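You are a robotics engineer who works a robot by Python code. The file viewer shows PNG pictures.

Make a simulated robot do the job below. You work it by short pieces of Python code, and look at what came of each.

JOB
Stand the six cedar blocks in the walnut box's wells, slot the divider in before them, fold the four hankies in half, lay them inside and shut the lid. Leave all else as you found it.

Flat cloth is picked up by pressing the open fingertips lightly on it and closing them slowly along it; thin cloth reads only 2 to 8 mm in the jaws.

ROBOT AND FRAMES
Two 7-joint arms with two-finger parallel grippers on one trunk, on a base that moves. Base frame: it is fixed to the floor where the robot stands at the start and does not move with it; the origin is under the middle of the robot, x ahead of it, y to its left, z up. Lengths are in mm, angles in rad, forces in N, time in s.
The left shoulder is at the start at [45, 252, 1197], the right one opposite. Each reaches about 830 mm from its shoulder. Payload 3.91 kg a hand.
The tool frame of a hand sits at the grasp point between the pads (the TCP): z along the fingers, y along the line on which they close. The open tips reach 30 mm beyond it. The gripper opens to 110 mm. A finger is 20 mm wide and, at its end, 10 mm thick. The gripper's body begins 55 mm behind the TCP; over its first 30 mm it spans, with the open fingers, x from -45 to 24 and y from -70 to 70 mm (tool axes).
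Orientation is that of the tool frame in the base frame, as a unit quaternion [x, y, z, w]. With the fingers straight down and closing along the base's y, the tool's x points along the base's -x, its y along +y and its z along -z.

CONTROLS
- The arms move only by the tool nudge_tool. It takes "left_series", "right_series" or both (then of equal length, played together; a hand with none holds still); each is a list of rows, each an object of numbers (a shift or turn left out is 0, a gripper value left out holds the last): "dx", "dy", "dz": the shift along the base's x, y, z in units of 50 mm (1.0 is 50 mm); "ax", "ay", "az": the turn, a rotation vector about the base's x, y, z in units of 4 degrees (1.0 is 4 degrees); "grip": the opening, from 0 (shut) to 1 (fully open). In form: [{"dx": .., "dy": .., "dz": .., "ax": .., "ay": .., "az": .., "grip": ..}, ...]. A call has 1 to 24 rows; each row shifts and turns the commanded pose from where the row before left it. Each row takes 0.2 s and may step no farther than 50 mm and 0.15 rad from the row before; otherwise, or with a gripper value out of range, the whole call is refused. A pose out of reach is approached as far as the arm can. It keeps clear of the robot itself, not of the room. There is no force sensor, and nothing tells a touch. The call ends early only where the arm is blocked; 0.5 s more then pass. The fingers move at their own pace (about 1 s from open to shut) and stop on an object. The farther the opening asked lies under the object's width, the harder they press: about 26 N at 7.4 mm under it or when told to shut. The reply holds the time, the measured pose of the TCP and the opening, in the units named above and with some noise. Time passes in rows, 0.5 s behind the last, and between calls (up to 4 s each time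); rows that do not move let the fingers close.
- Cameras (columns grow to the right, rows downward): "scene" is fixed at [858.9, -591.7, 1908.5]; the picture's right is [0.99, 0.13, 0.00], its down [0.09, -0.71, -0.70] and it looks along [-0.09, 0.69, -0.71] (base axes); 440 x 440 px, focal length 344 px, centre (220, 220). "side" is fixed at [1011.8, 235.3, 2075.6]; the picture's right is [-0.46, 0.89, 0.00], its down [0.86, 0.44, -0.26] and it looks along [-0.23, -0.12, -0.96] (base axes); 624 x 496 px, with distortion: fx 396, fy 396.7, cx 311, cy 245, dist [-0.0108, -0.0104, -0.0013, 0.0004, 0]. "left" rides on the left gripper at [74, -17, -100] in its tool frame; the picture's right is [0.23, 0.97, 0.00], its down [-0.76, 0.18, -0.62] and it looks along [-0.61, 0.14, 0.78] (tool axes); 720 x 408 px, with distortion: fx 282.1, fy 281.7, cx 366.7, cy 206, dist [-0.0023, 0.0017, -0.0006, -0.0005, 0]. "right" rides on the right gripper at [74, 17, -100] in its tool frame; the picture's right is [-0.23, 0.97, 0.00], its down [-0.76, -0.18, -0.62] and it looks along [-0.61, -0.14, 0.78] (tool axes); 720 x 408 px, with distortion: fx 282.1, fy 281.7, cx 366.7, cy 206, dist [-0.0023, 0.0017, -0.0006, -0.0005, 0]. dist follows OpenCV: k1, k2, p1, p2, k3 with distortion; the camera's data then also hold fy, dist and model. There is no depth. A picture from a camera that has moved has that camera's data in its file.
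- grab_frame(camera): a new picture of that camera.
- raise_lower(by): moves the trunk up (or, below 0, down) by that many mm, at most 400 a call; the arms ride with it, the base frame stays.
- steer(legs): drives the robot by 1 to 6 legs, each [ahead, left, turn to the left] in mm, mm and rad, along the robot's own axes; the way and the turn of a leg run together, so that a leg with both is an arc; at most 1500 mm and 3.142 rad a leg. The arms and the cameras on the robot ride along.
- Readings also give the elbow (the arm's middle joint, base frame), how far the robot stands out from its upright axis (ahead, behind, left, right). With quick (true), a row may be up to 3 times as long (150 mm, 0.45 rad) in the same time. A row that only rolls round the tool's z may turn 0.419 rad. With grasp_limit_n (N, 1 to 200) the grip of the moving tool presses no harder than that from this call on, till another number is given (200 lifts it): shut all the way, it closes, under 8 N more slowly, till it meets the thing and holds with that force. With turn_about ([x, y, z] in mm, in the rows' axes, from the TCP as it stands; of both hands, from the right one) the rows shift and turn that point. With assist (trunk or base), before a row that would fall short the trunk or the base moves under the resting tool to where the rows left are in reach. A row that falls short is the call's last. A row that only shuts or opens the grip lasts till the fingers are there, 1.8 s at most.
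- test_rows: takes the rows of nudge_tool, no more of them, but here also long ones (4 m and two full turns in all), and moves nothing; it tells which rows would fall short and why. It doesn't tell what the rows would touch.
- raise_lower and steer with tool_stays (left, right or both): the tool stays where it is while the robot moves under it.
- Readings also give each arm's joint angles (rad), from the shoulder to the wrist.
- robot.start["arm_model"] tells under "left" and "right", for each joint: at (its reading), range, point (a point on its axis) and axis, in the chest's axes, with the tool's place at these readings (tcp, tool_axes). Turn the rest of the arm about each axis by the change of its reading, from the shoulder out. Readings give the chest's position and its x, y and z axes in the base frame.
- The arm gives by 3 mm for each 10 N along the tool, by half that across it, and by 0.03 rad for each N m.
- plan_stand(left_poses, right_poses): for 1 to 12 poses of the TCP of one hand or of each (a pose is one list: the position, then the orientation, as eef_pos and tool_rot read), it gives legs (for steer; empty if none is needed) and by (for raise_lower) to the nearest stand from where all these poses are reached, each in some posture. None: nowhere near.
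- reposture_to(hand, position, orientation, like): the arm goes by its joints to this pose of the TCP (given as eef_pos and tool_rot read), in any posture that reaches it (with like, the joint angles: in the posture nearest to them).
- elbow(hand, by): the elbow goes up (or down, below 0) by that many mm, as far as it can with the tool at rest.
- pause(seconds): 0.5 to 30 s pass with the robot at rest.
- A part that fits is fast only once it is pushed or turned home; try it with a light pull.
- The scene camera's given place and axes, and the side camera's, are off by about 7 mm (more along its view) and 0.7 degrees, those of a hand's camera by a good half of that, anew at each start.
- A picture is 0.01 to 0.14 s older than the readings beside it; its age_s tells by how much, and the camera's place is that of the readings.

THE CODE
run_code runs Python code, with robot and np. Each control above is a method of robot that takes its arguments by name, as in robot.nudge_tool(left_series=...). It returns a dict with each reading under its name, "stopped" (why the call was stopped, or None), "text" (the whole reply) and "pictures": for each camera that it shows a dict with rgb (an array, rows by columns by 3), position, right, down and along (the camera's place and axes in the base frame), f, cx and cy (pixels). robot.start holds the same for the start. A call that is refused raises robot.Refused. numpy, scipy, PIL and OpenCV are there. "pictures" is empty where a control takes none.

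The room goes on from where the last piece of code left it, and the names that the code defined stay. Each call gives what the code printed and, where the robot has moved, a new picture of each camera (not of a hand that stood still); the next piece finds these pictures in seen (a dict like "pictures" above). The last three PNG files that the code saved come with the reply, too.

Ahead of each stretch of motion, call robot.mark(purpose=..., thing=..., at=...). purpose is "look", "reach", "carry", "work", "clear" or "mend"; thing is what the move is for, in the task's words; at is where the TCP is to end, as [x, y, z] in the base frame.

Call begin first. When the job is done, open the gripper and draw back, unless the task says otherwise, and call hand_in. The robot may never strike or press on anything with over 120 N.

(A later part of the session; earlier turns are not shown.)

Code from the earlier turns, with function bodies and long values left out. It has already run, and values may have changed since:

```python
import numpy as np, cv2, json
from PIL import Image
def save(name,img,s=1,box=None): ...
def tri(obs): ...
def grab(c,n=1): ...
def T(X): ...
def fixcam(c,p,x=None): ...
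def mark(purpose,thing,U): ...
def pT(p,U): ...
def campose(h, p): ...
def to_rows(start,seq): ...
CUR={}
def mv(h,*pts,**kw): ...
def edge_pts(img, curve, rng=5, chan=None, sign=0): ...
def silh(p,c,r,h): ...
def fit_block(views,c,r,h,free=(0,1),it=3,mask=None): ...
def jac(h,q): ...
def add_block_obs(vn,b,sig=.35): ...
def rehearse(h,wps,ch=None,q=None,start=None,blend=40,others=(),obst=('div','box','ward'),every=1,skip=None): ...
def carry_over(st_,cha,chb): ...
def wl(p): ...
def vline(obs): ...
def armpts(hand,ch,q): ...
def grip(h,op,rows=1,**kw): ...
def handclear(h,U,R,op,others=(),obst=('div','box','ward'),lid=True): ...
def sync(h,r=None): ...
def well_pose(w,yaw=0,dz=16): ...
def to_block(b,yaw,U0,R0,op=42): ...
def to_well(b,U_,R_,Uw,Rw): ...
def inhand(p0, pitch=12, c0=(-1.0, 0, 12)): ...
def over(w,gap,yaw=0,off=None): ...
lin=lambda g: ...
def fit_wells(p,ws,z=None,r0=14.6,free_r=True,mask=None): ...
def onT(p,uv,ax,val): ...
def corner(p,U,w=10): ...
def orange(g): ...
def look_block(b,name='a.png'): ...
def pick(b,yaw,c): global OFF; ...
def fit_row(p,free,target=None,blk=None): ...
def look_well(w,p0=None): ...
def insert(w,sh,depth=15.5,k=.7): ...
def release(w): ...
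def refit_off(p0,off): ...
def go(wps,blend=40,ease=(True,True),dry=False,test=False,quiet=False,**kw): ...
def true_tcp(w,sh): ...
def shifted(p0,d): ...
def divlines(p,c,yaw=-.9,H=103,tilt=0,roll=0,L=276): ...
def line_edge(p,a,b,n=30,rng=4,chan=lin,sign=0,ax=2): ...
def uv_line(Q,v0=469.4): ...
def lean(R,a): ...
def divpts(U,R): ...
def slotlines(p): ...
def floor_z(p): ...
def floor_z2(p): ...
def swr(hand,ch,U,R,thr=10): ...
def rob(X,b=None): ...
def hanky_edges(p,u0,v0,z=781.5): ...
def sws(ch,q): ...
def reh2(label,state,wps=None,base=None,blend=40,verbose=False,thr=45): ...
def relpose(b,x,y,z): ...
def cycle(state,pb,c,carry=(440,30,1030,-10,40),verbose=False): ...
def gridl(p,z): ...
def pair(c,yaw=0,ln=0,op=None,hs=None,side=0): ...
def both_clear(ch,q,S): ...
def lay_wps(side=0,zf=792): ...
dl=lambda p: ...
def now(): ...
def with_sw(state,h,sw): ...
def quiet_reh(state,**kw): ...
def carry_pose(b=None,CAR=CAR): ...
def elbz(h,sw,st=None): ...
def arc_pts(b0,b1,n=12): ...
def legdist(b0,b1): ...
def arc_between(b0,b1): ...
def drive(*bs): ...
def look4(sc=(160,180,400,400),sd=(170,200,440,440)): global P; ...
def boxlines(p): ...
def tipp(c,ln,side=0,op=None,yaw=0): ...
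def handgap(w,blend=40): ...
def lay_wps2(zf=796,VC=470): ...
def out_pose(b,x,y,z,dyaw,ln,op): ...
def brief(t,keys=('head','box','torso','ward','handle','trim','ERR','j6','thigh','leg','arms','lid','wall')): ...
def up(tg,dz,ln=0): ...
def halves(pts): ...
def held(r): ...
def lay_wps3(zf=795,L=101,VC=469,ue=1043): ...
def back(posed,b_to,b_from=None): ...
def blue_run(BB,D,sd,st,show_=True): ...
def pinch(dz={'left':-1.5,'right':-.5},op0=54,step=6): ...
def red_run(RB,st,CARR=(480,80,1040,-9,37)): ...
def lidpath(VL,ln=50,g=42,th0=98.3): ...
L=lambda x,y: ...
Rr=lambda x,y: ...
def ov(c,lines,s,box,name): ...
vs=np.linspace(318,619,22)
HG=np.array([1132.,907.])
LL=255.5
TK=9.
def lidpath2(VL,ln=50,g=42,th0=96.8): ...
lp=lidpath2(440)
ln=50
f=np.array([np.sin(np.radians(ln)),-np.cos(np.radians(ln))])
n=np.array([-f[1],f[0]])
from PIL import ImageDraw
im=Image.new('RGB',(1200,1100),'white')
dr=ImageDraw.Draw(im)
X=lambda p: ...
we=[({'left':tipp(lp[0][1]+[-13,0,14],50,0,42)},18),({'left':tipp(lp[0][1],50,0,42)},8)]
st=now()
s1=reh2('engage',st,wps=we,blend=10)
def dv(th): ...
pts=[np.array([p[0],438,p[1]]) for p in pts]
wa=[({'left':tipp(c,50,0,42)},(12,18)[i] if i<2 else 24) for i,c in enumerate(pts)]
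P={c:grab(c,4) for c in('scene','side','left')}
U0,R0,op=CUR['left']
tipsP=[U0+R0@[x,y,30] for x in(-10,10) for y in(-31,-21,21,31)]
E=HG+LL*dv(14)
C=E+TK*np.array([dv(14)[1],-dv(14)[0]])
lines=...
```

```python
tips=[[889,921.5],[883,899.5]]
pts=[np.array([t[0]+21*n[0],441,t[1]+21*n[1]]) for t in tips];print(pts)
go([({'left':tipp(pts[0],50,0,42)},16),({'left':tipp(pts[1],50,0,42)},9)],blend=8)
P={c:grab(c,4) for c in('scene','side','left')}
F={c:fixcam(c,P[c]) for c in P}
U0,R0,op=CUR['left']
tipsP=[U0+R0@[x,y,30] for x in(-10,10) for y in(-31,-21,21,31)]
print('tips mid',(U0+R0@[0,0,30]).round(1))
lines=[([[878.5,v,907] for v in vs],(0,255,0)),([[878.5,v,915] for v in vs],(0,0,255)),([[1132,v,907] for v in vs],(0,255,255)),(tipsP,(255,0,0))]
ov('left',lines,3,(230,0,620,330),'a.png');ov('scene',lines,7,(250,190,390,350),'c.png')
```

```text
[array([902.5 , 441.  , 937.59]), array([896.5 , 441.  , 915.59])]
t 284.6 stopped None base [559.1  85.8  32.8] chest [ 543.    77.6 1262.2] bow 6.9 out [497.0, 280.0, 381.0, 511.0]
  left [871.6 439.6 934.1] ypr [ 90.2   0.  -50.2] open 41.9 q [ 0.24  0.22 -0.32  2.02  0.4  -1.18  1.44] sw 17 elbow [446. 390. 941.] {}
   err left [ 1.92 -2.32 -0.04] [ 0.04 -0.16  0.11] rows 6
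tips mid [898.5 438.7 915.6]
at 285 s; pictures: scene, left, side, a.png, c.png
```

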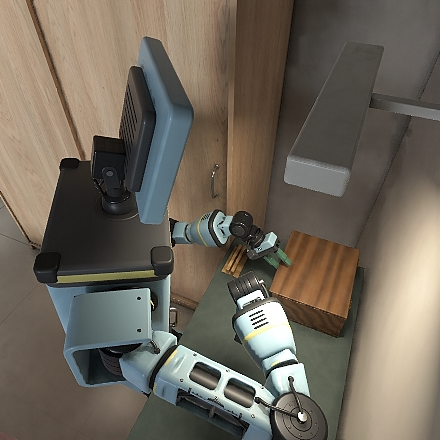

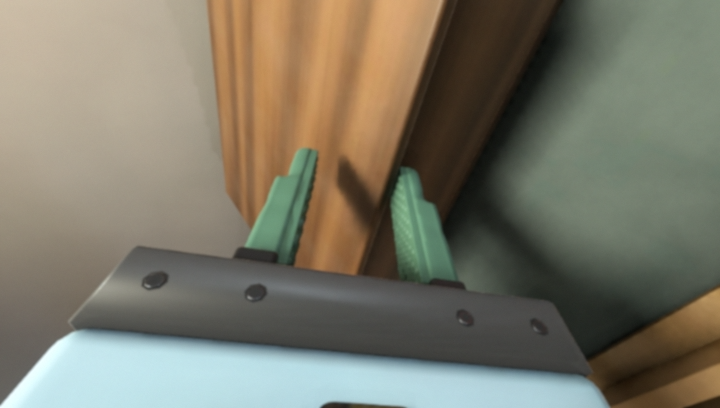

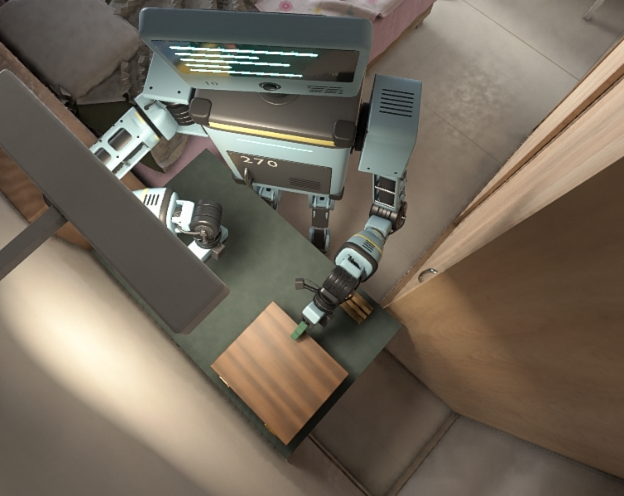

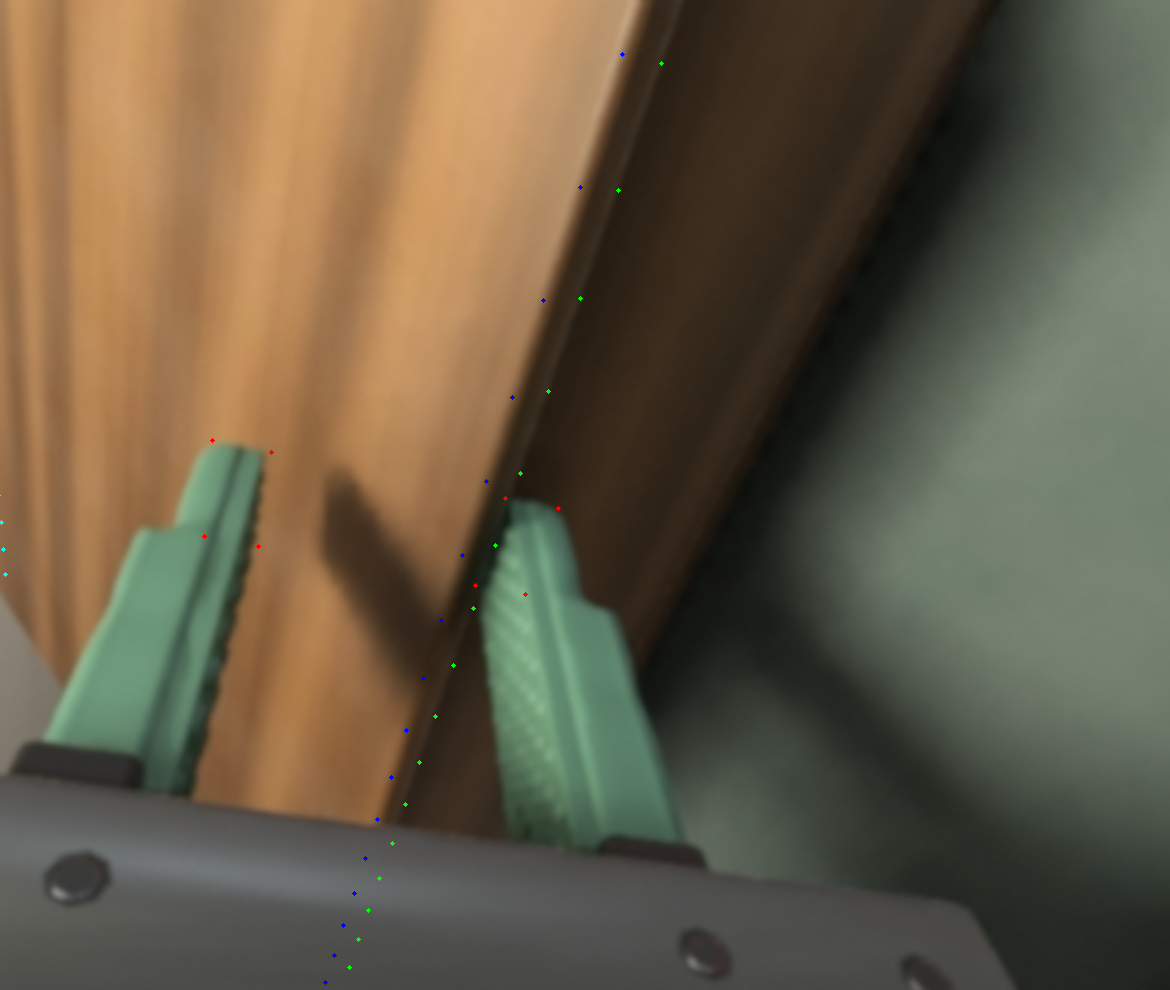

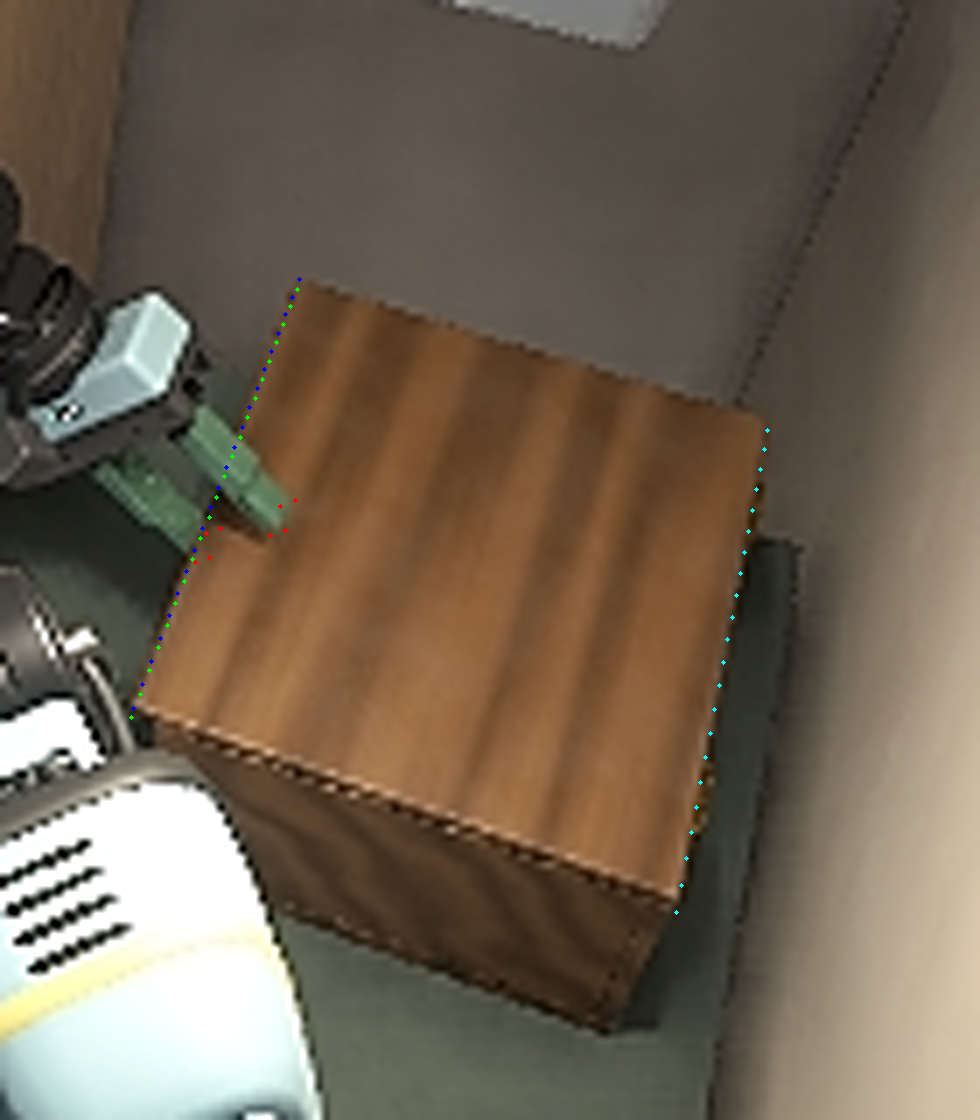

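```python
wc=[({'left':tipp([868,439,915],50,0,44)},16),({'left':tipp([815,425,1010],38,0,90)},32)]
s=reh2('clear',now(),wps=wc,blend=18,verbose=True)
seq=go(wc,blend=18,dry=True)
rows=to_rows(CUR['left'],seq['left']);t=robot.test_rows(left_series=rows)['text'];print(t)
if 'every row is in reach' in t:
    mark('clear','lid',wc[-1][0]['left'][0])
    go(wc,blend=18)
    P={c:grab(c,5) for c in('scene','side','left','right')}
    save('a.png',P['scene']['rgb'],6,(210,200,380,360));save('b.png',P['side']['rgb'],4,(180,250,420,470));save('c.png',np.vstack([P['left']['rgb'],P['right']['rgb']]),1.5)
```

```text
[869. 439. 935.] {'l': 17, 'r': 91} {'l.fing-front': 12, 'r.j4': 31}
      [854. 439. 935.] {'l': 17, 'r': 91} {'l.fing-front': 26, 'r.j4': 31}
      [838. 437. 949.] {'l': 18, 'r': 91} {'l.fing-front': 43, 'r.j4': 31}
      [826. 434. 973.] {'l': 19, 'r': 91} {'r.j4': 31}
      [814. 430. 997.] {'l': 19, 'r': 91} {'r.j4': 31}
      [ 802.  427. 1021.] {'l': 19, 'r': 91} {'l.j4': 40, 'r.j4': 31}
      [ 797.  425. 1034.] {'l': 19, 'r': 91} {'l.j4': 34, 'r.j4': 31}
  clear    n7 {'l': 19, 'r': 91} mid [ 858.  276. 1026.] {'l.j4': 34, 'l.fing-front': 12, 'r.j4': 31}
every row is in reach
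t 286.4 stopped None base [559.1  85.8  32.8] chest [ 543.1   77.6 1262.1] bow 7.0 out [441.0, 280.0, 405.0, 511.0]
  left [ 793.3  426.6 1032.1] ypr [ 90.4  -0.3 -38.3] open 90.6 q [ 0.37  0.29 -0.27  2.38  0.51 -1.81  1.64] sw 20 elbow [467. 431. 958.] {}
   err left [-0.29  2.59 -0.18] [-0.22 -0.13  0.25] rows 7
at 286 s; pictures: scene, left, side, a.png, b.png, c.png
```

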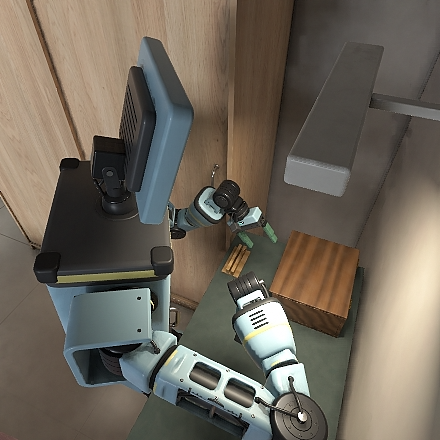

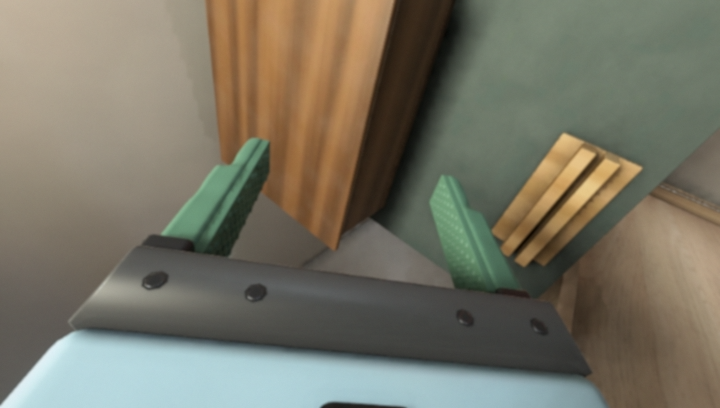

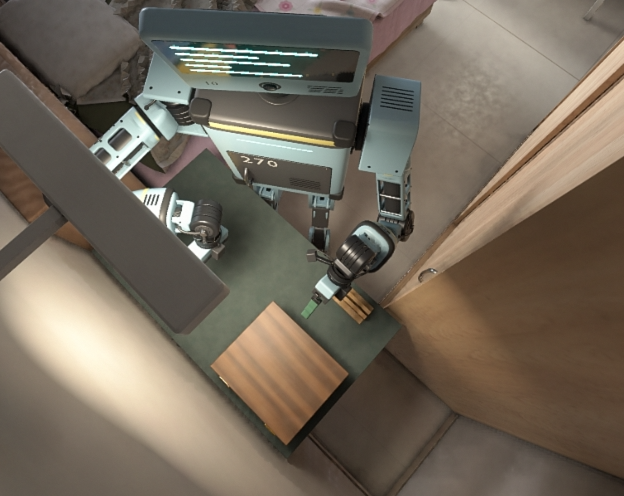

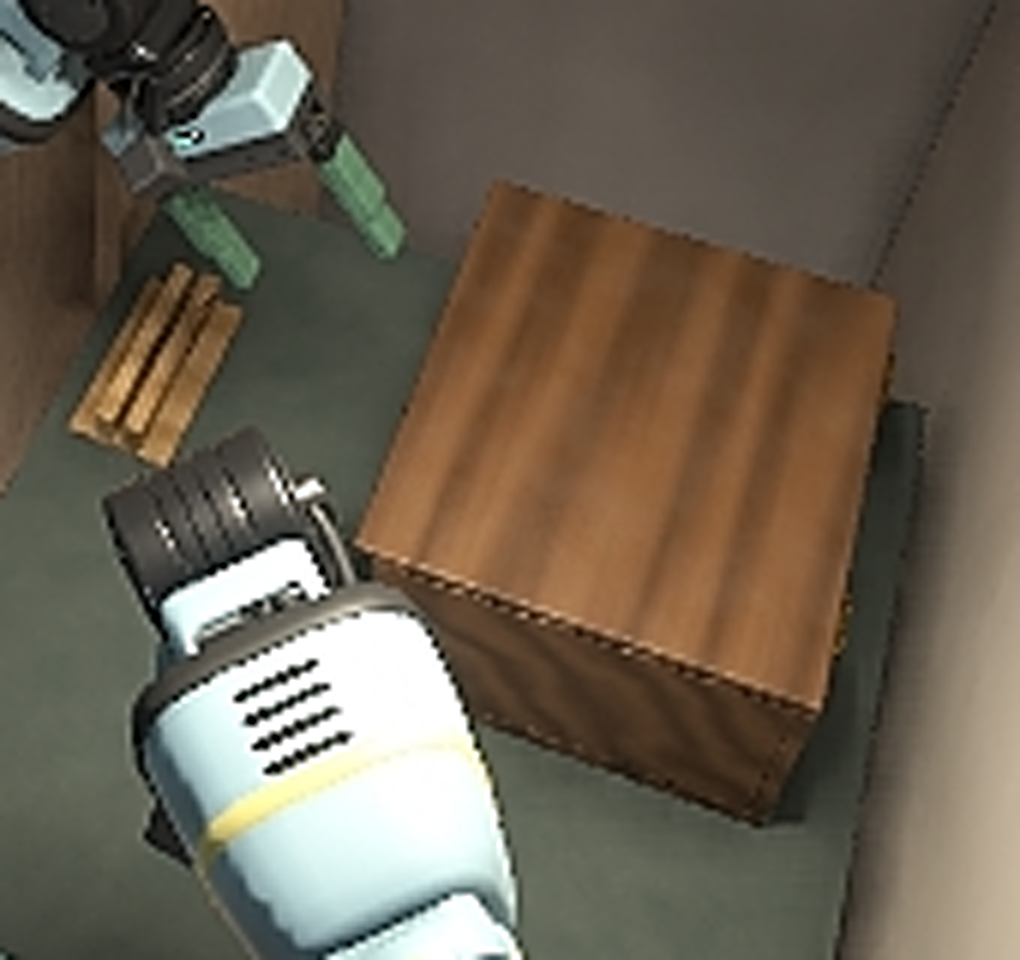

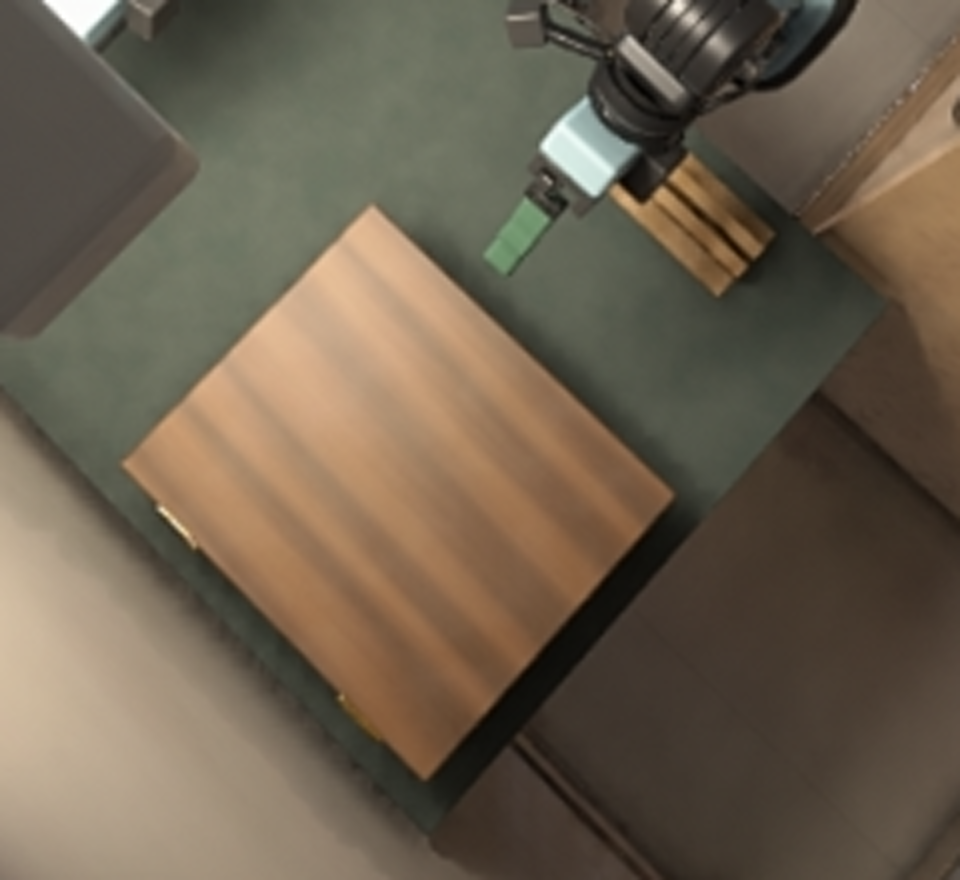

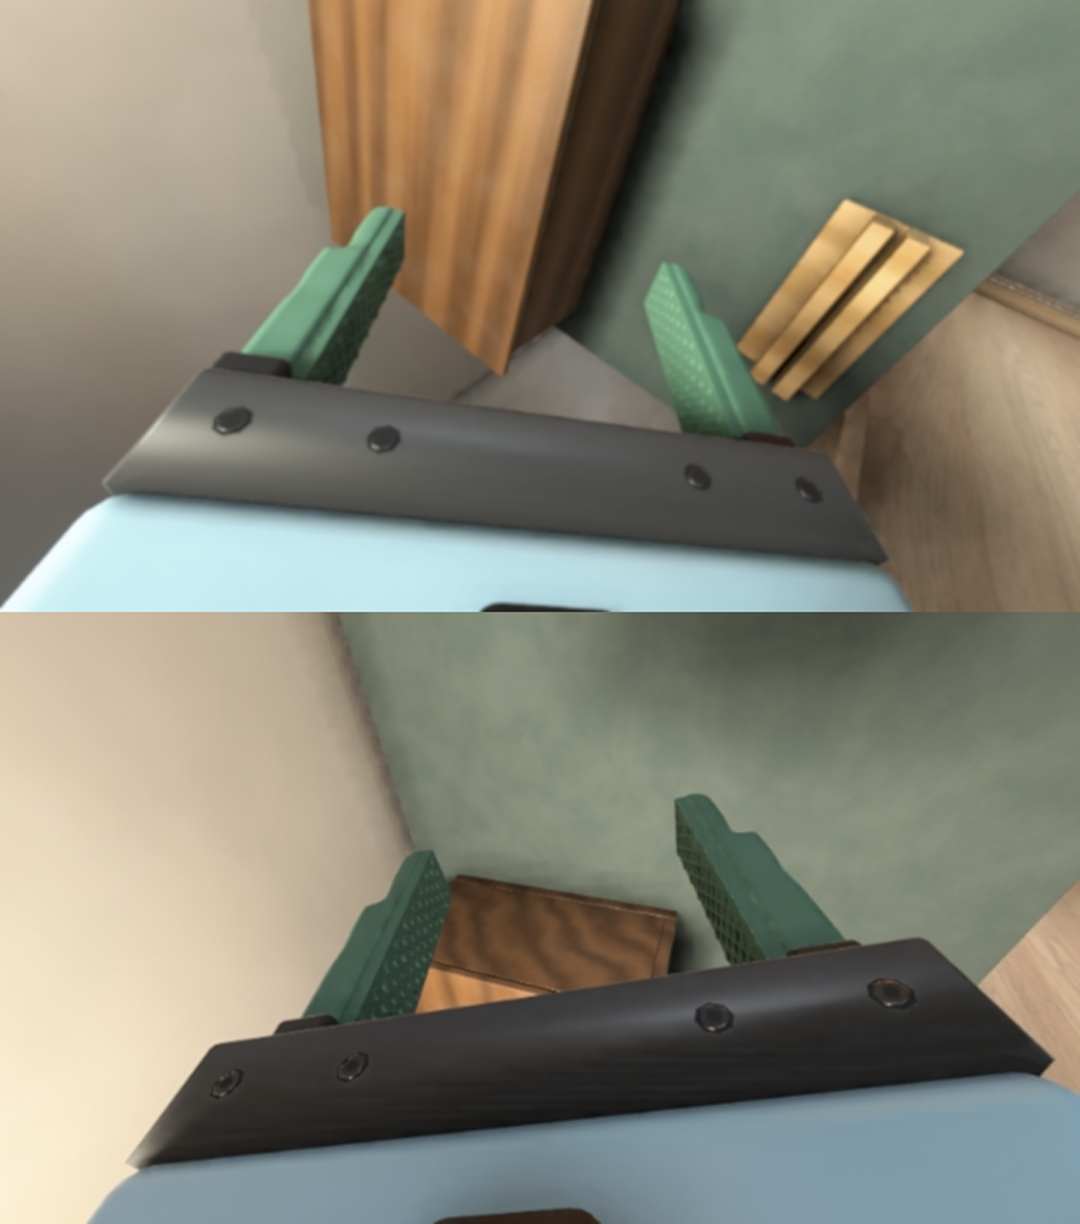

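```python
S0=robot.start['pictures']
save('a.png',np.hstack([S0['side']['rgb'],P['side']['rgb']]),1.5)
save('b.png',np.hstack([S0['scene']['rgb'],P['scene']['rgb']]),2)
# lid corner heights
ps=fixcam('side',P['side']);pc=fixcam('scene',P['scene'])
A=lambda x,y:(210+(x+.5)/6-.5,200+(y+.5)/6-.5);Bq=lambda x,y:(180+(x+.5)/4-.5,250+(y+.5)/4-.5)
for nm,a,b in(('front right',(355,542),(373,204)),('front left',(498,180),(675,494)),('back left',(896,297),(427,781)),('back right',(819,712),(122,464))):
    X_,e=tri([(pc,A(*a)),(ps,Bq(*b))]);print(nm,T(X_).round(1),e)
```

```text
front right [878.1 320.9 915.4] [0.2, 0.2]
front left [878.6 617.9 915.7] [1.3, 1.3]
back left [1128.8  619.6  915.6] [0.2, 0.2]
back right [1130.3  320.1  912. ] [0.0, 0.0]
at 286 s; pictures: a.png, b.png
```

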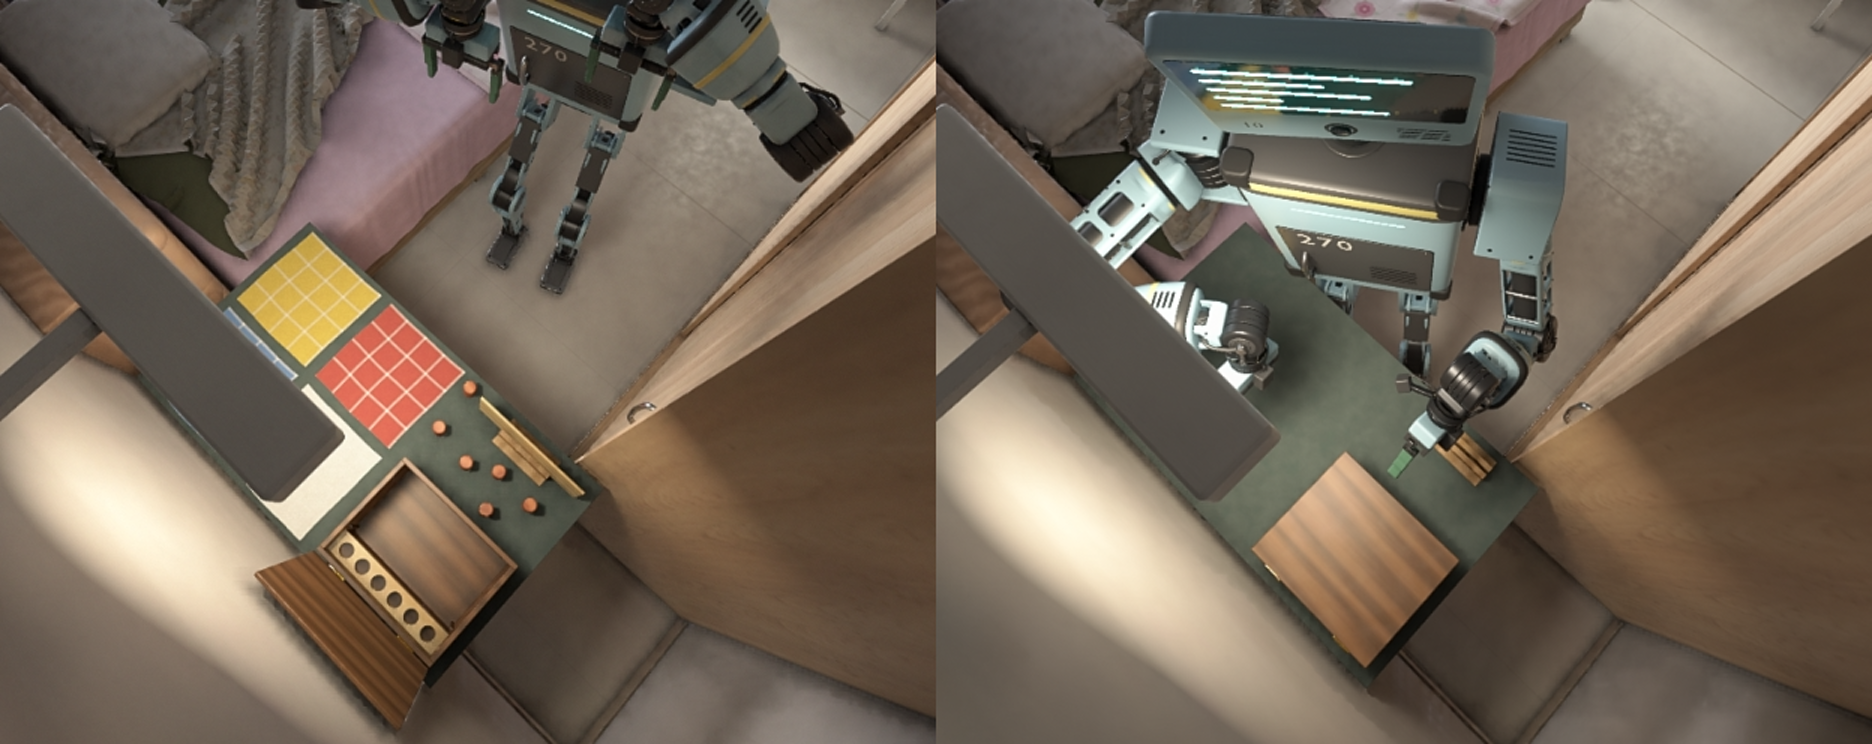

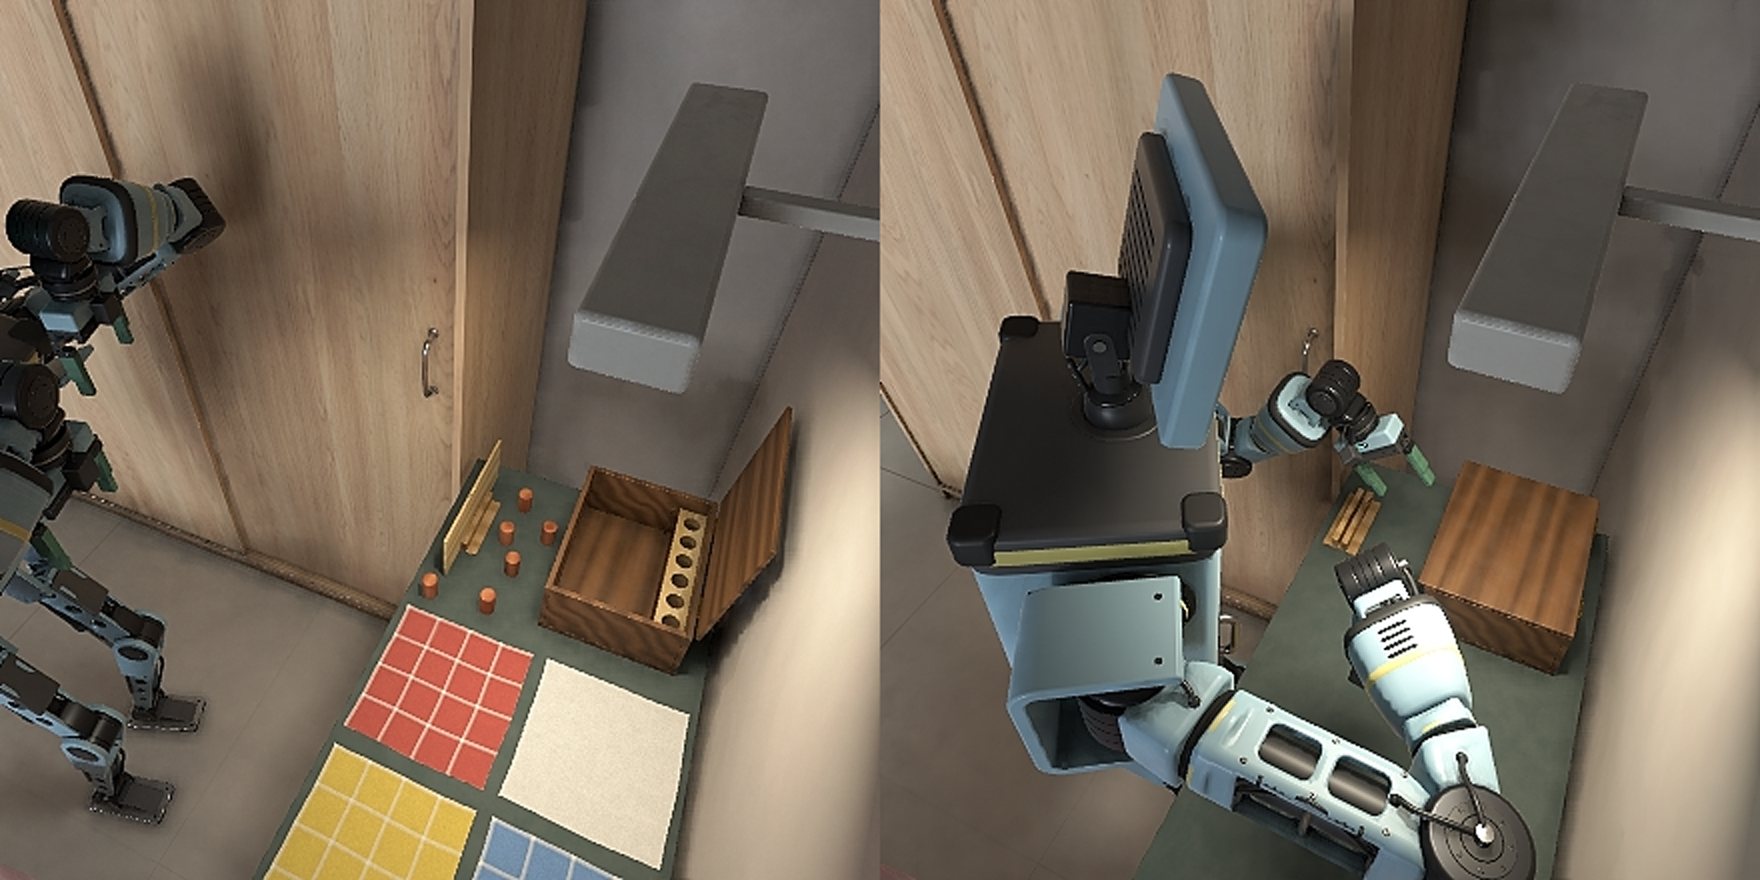

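Request:
hand_in()

```text
Handed in.
```

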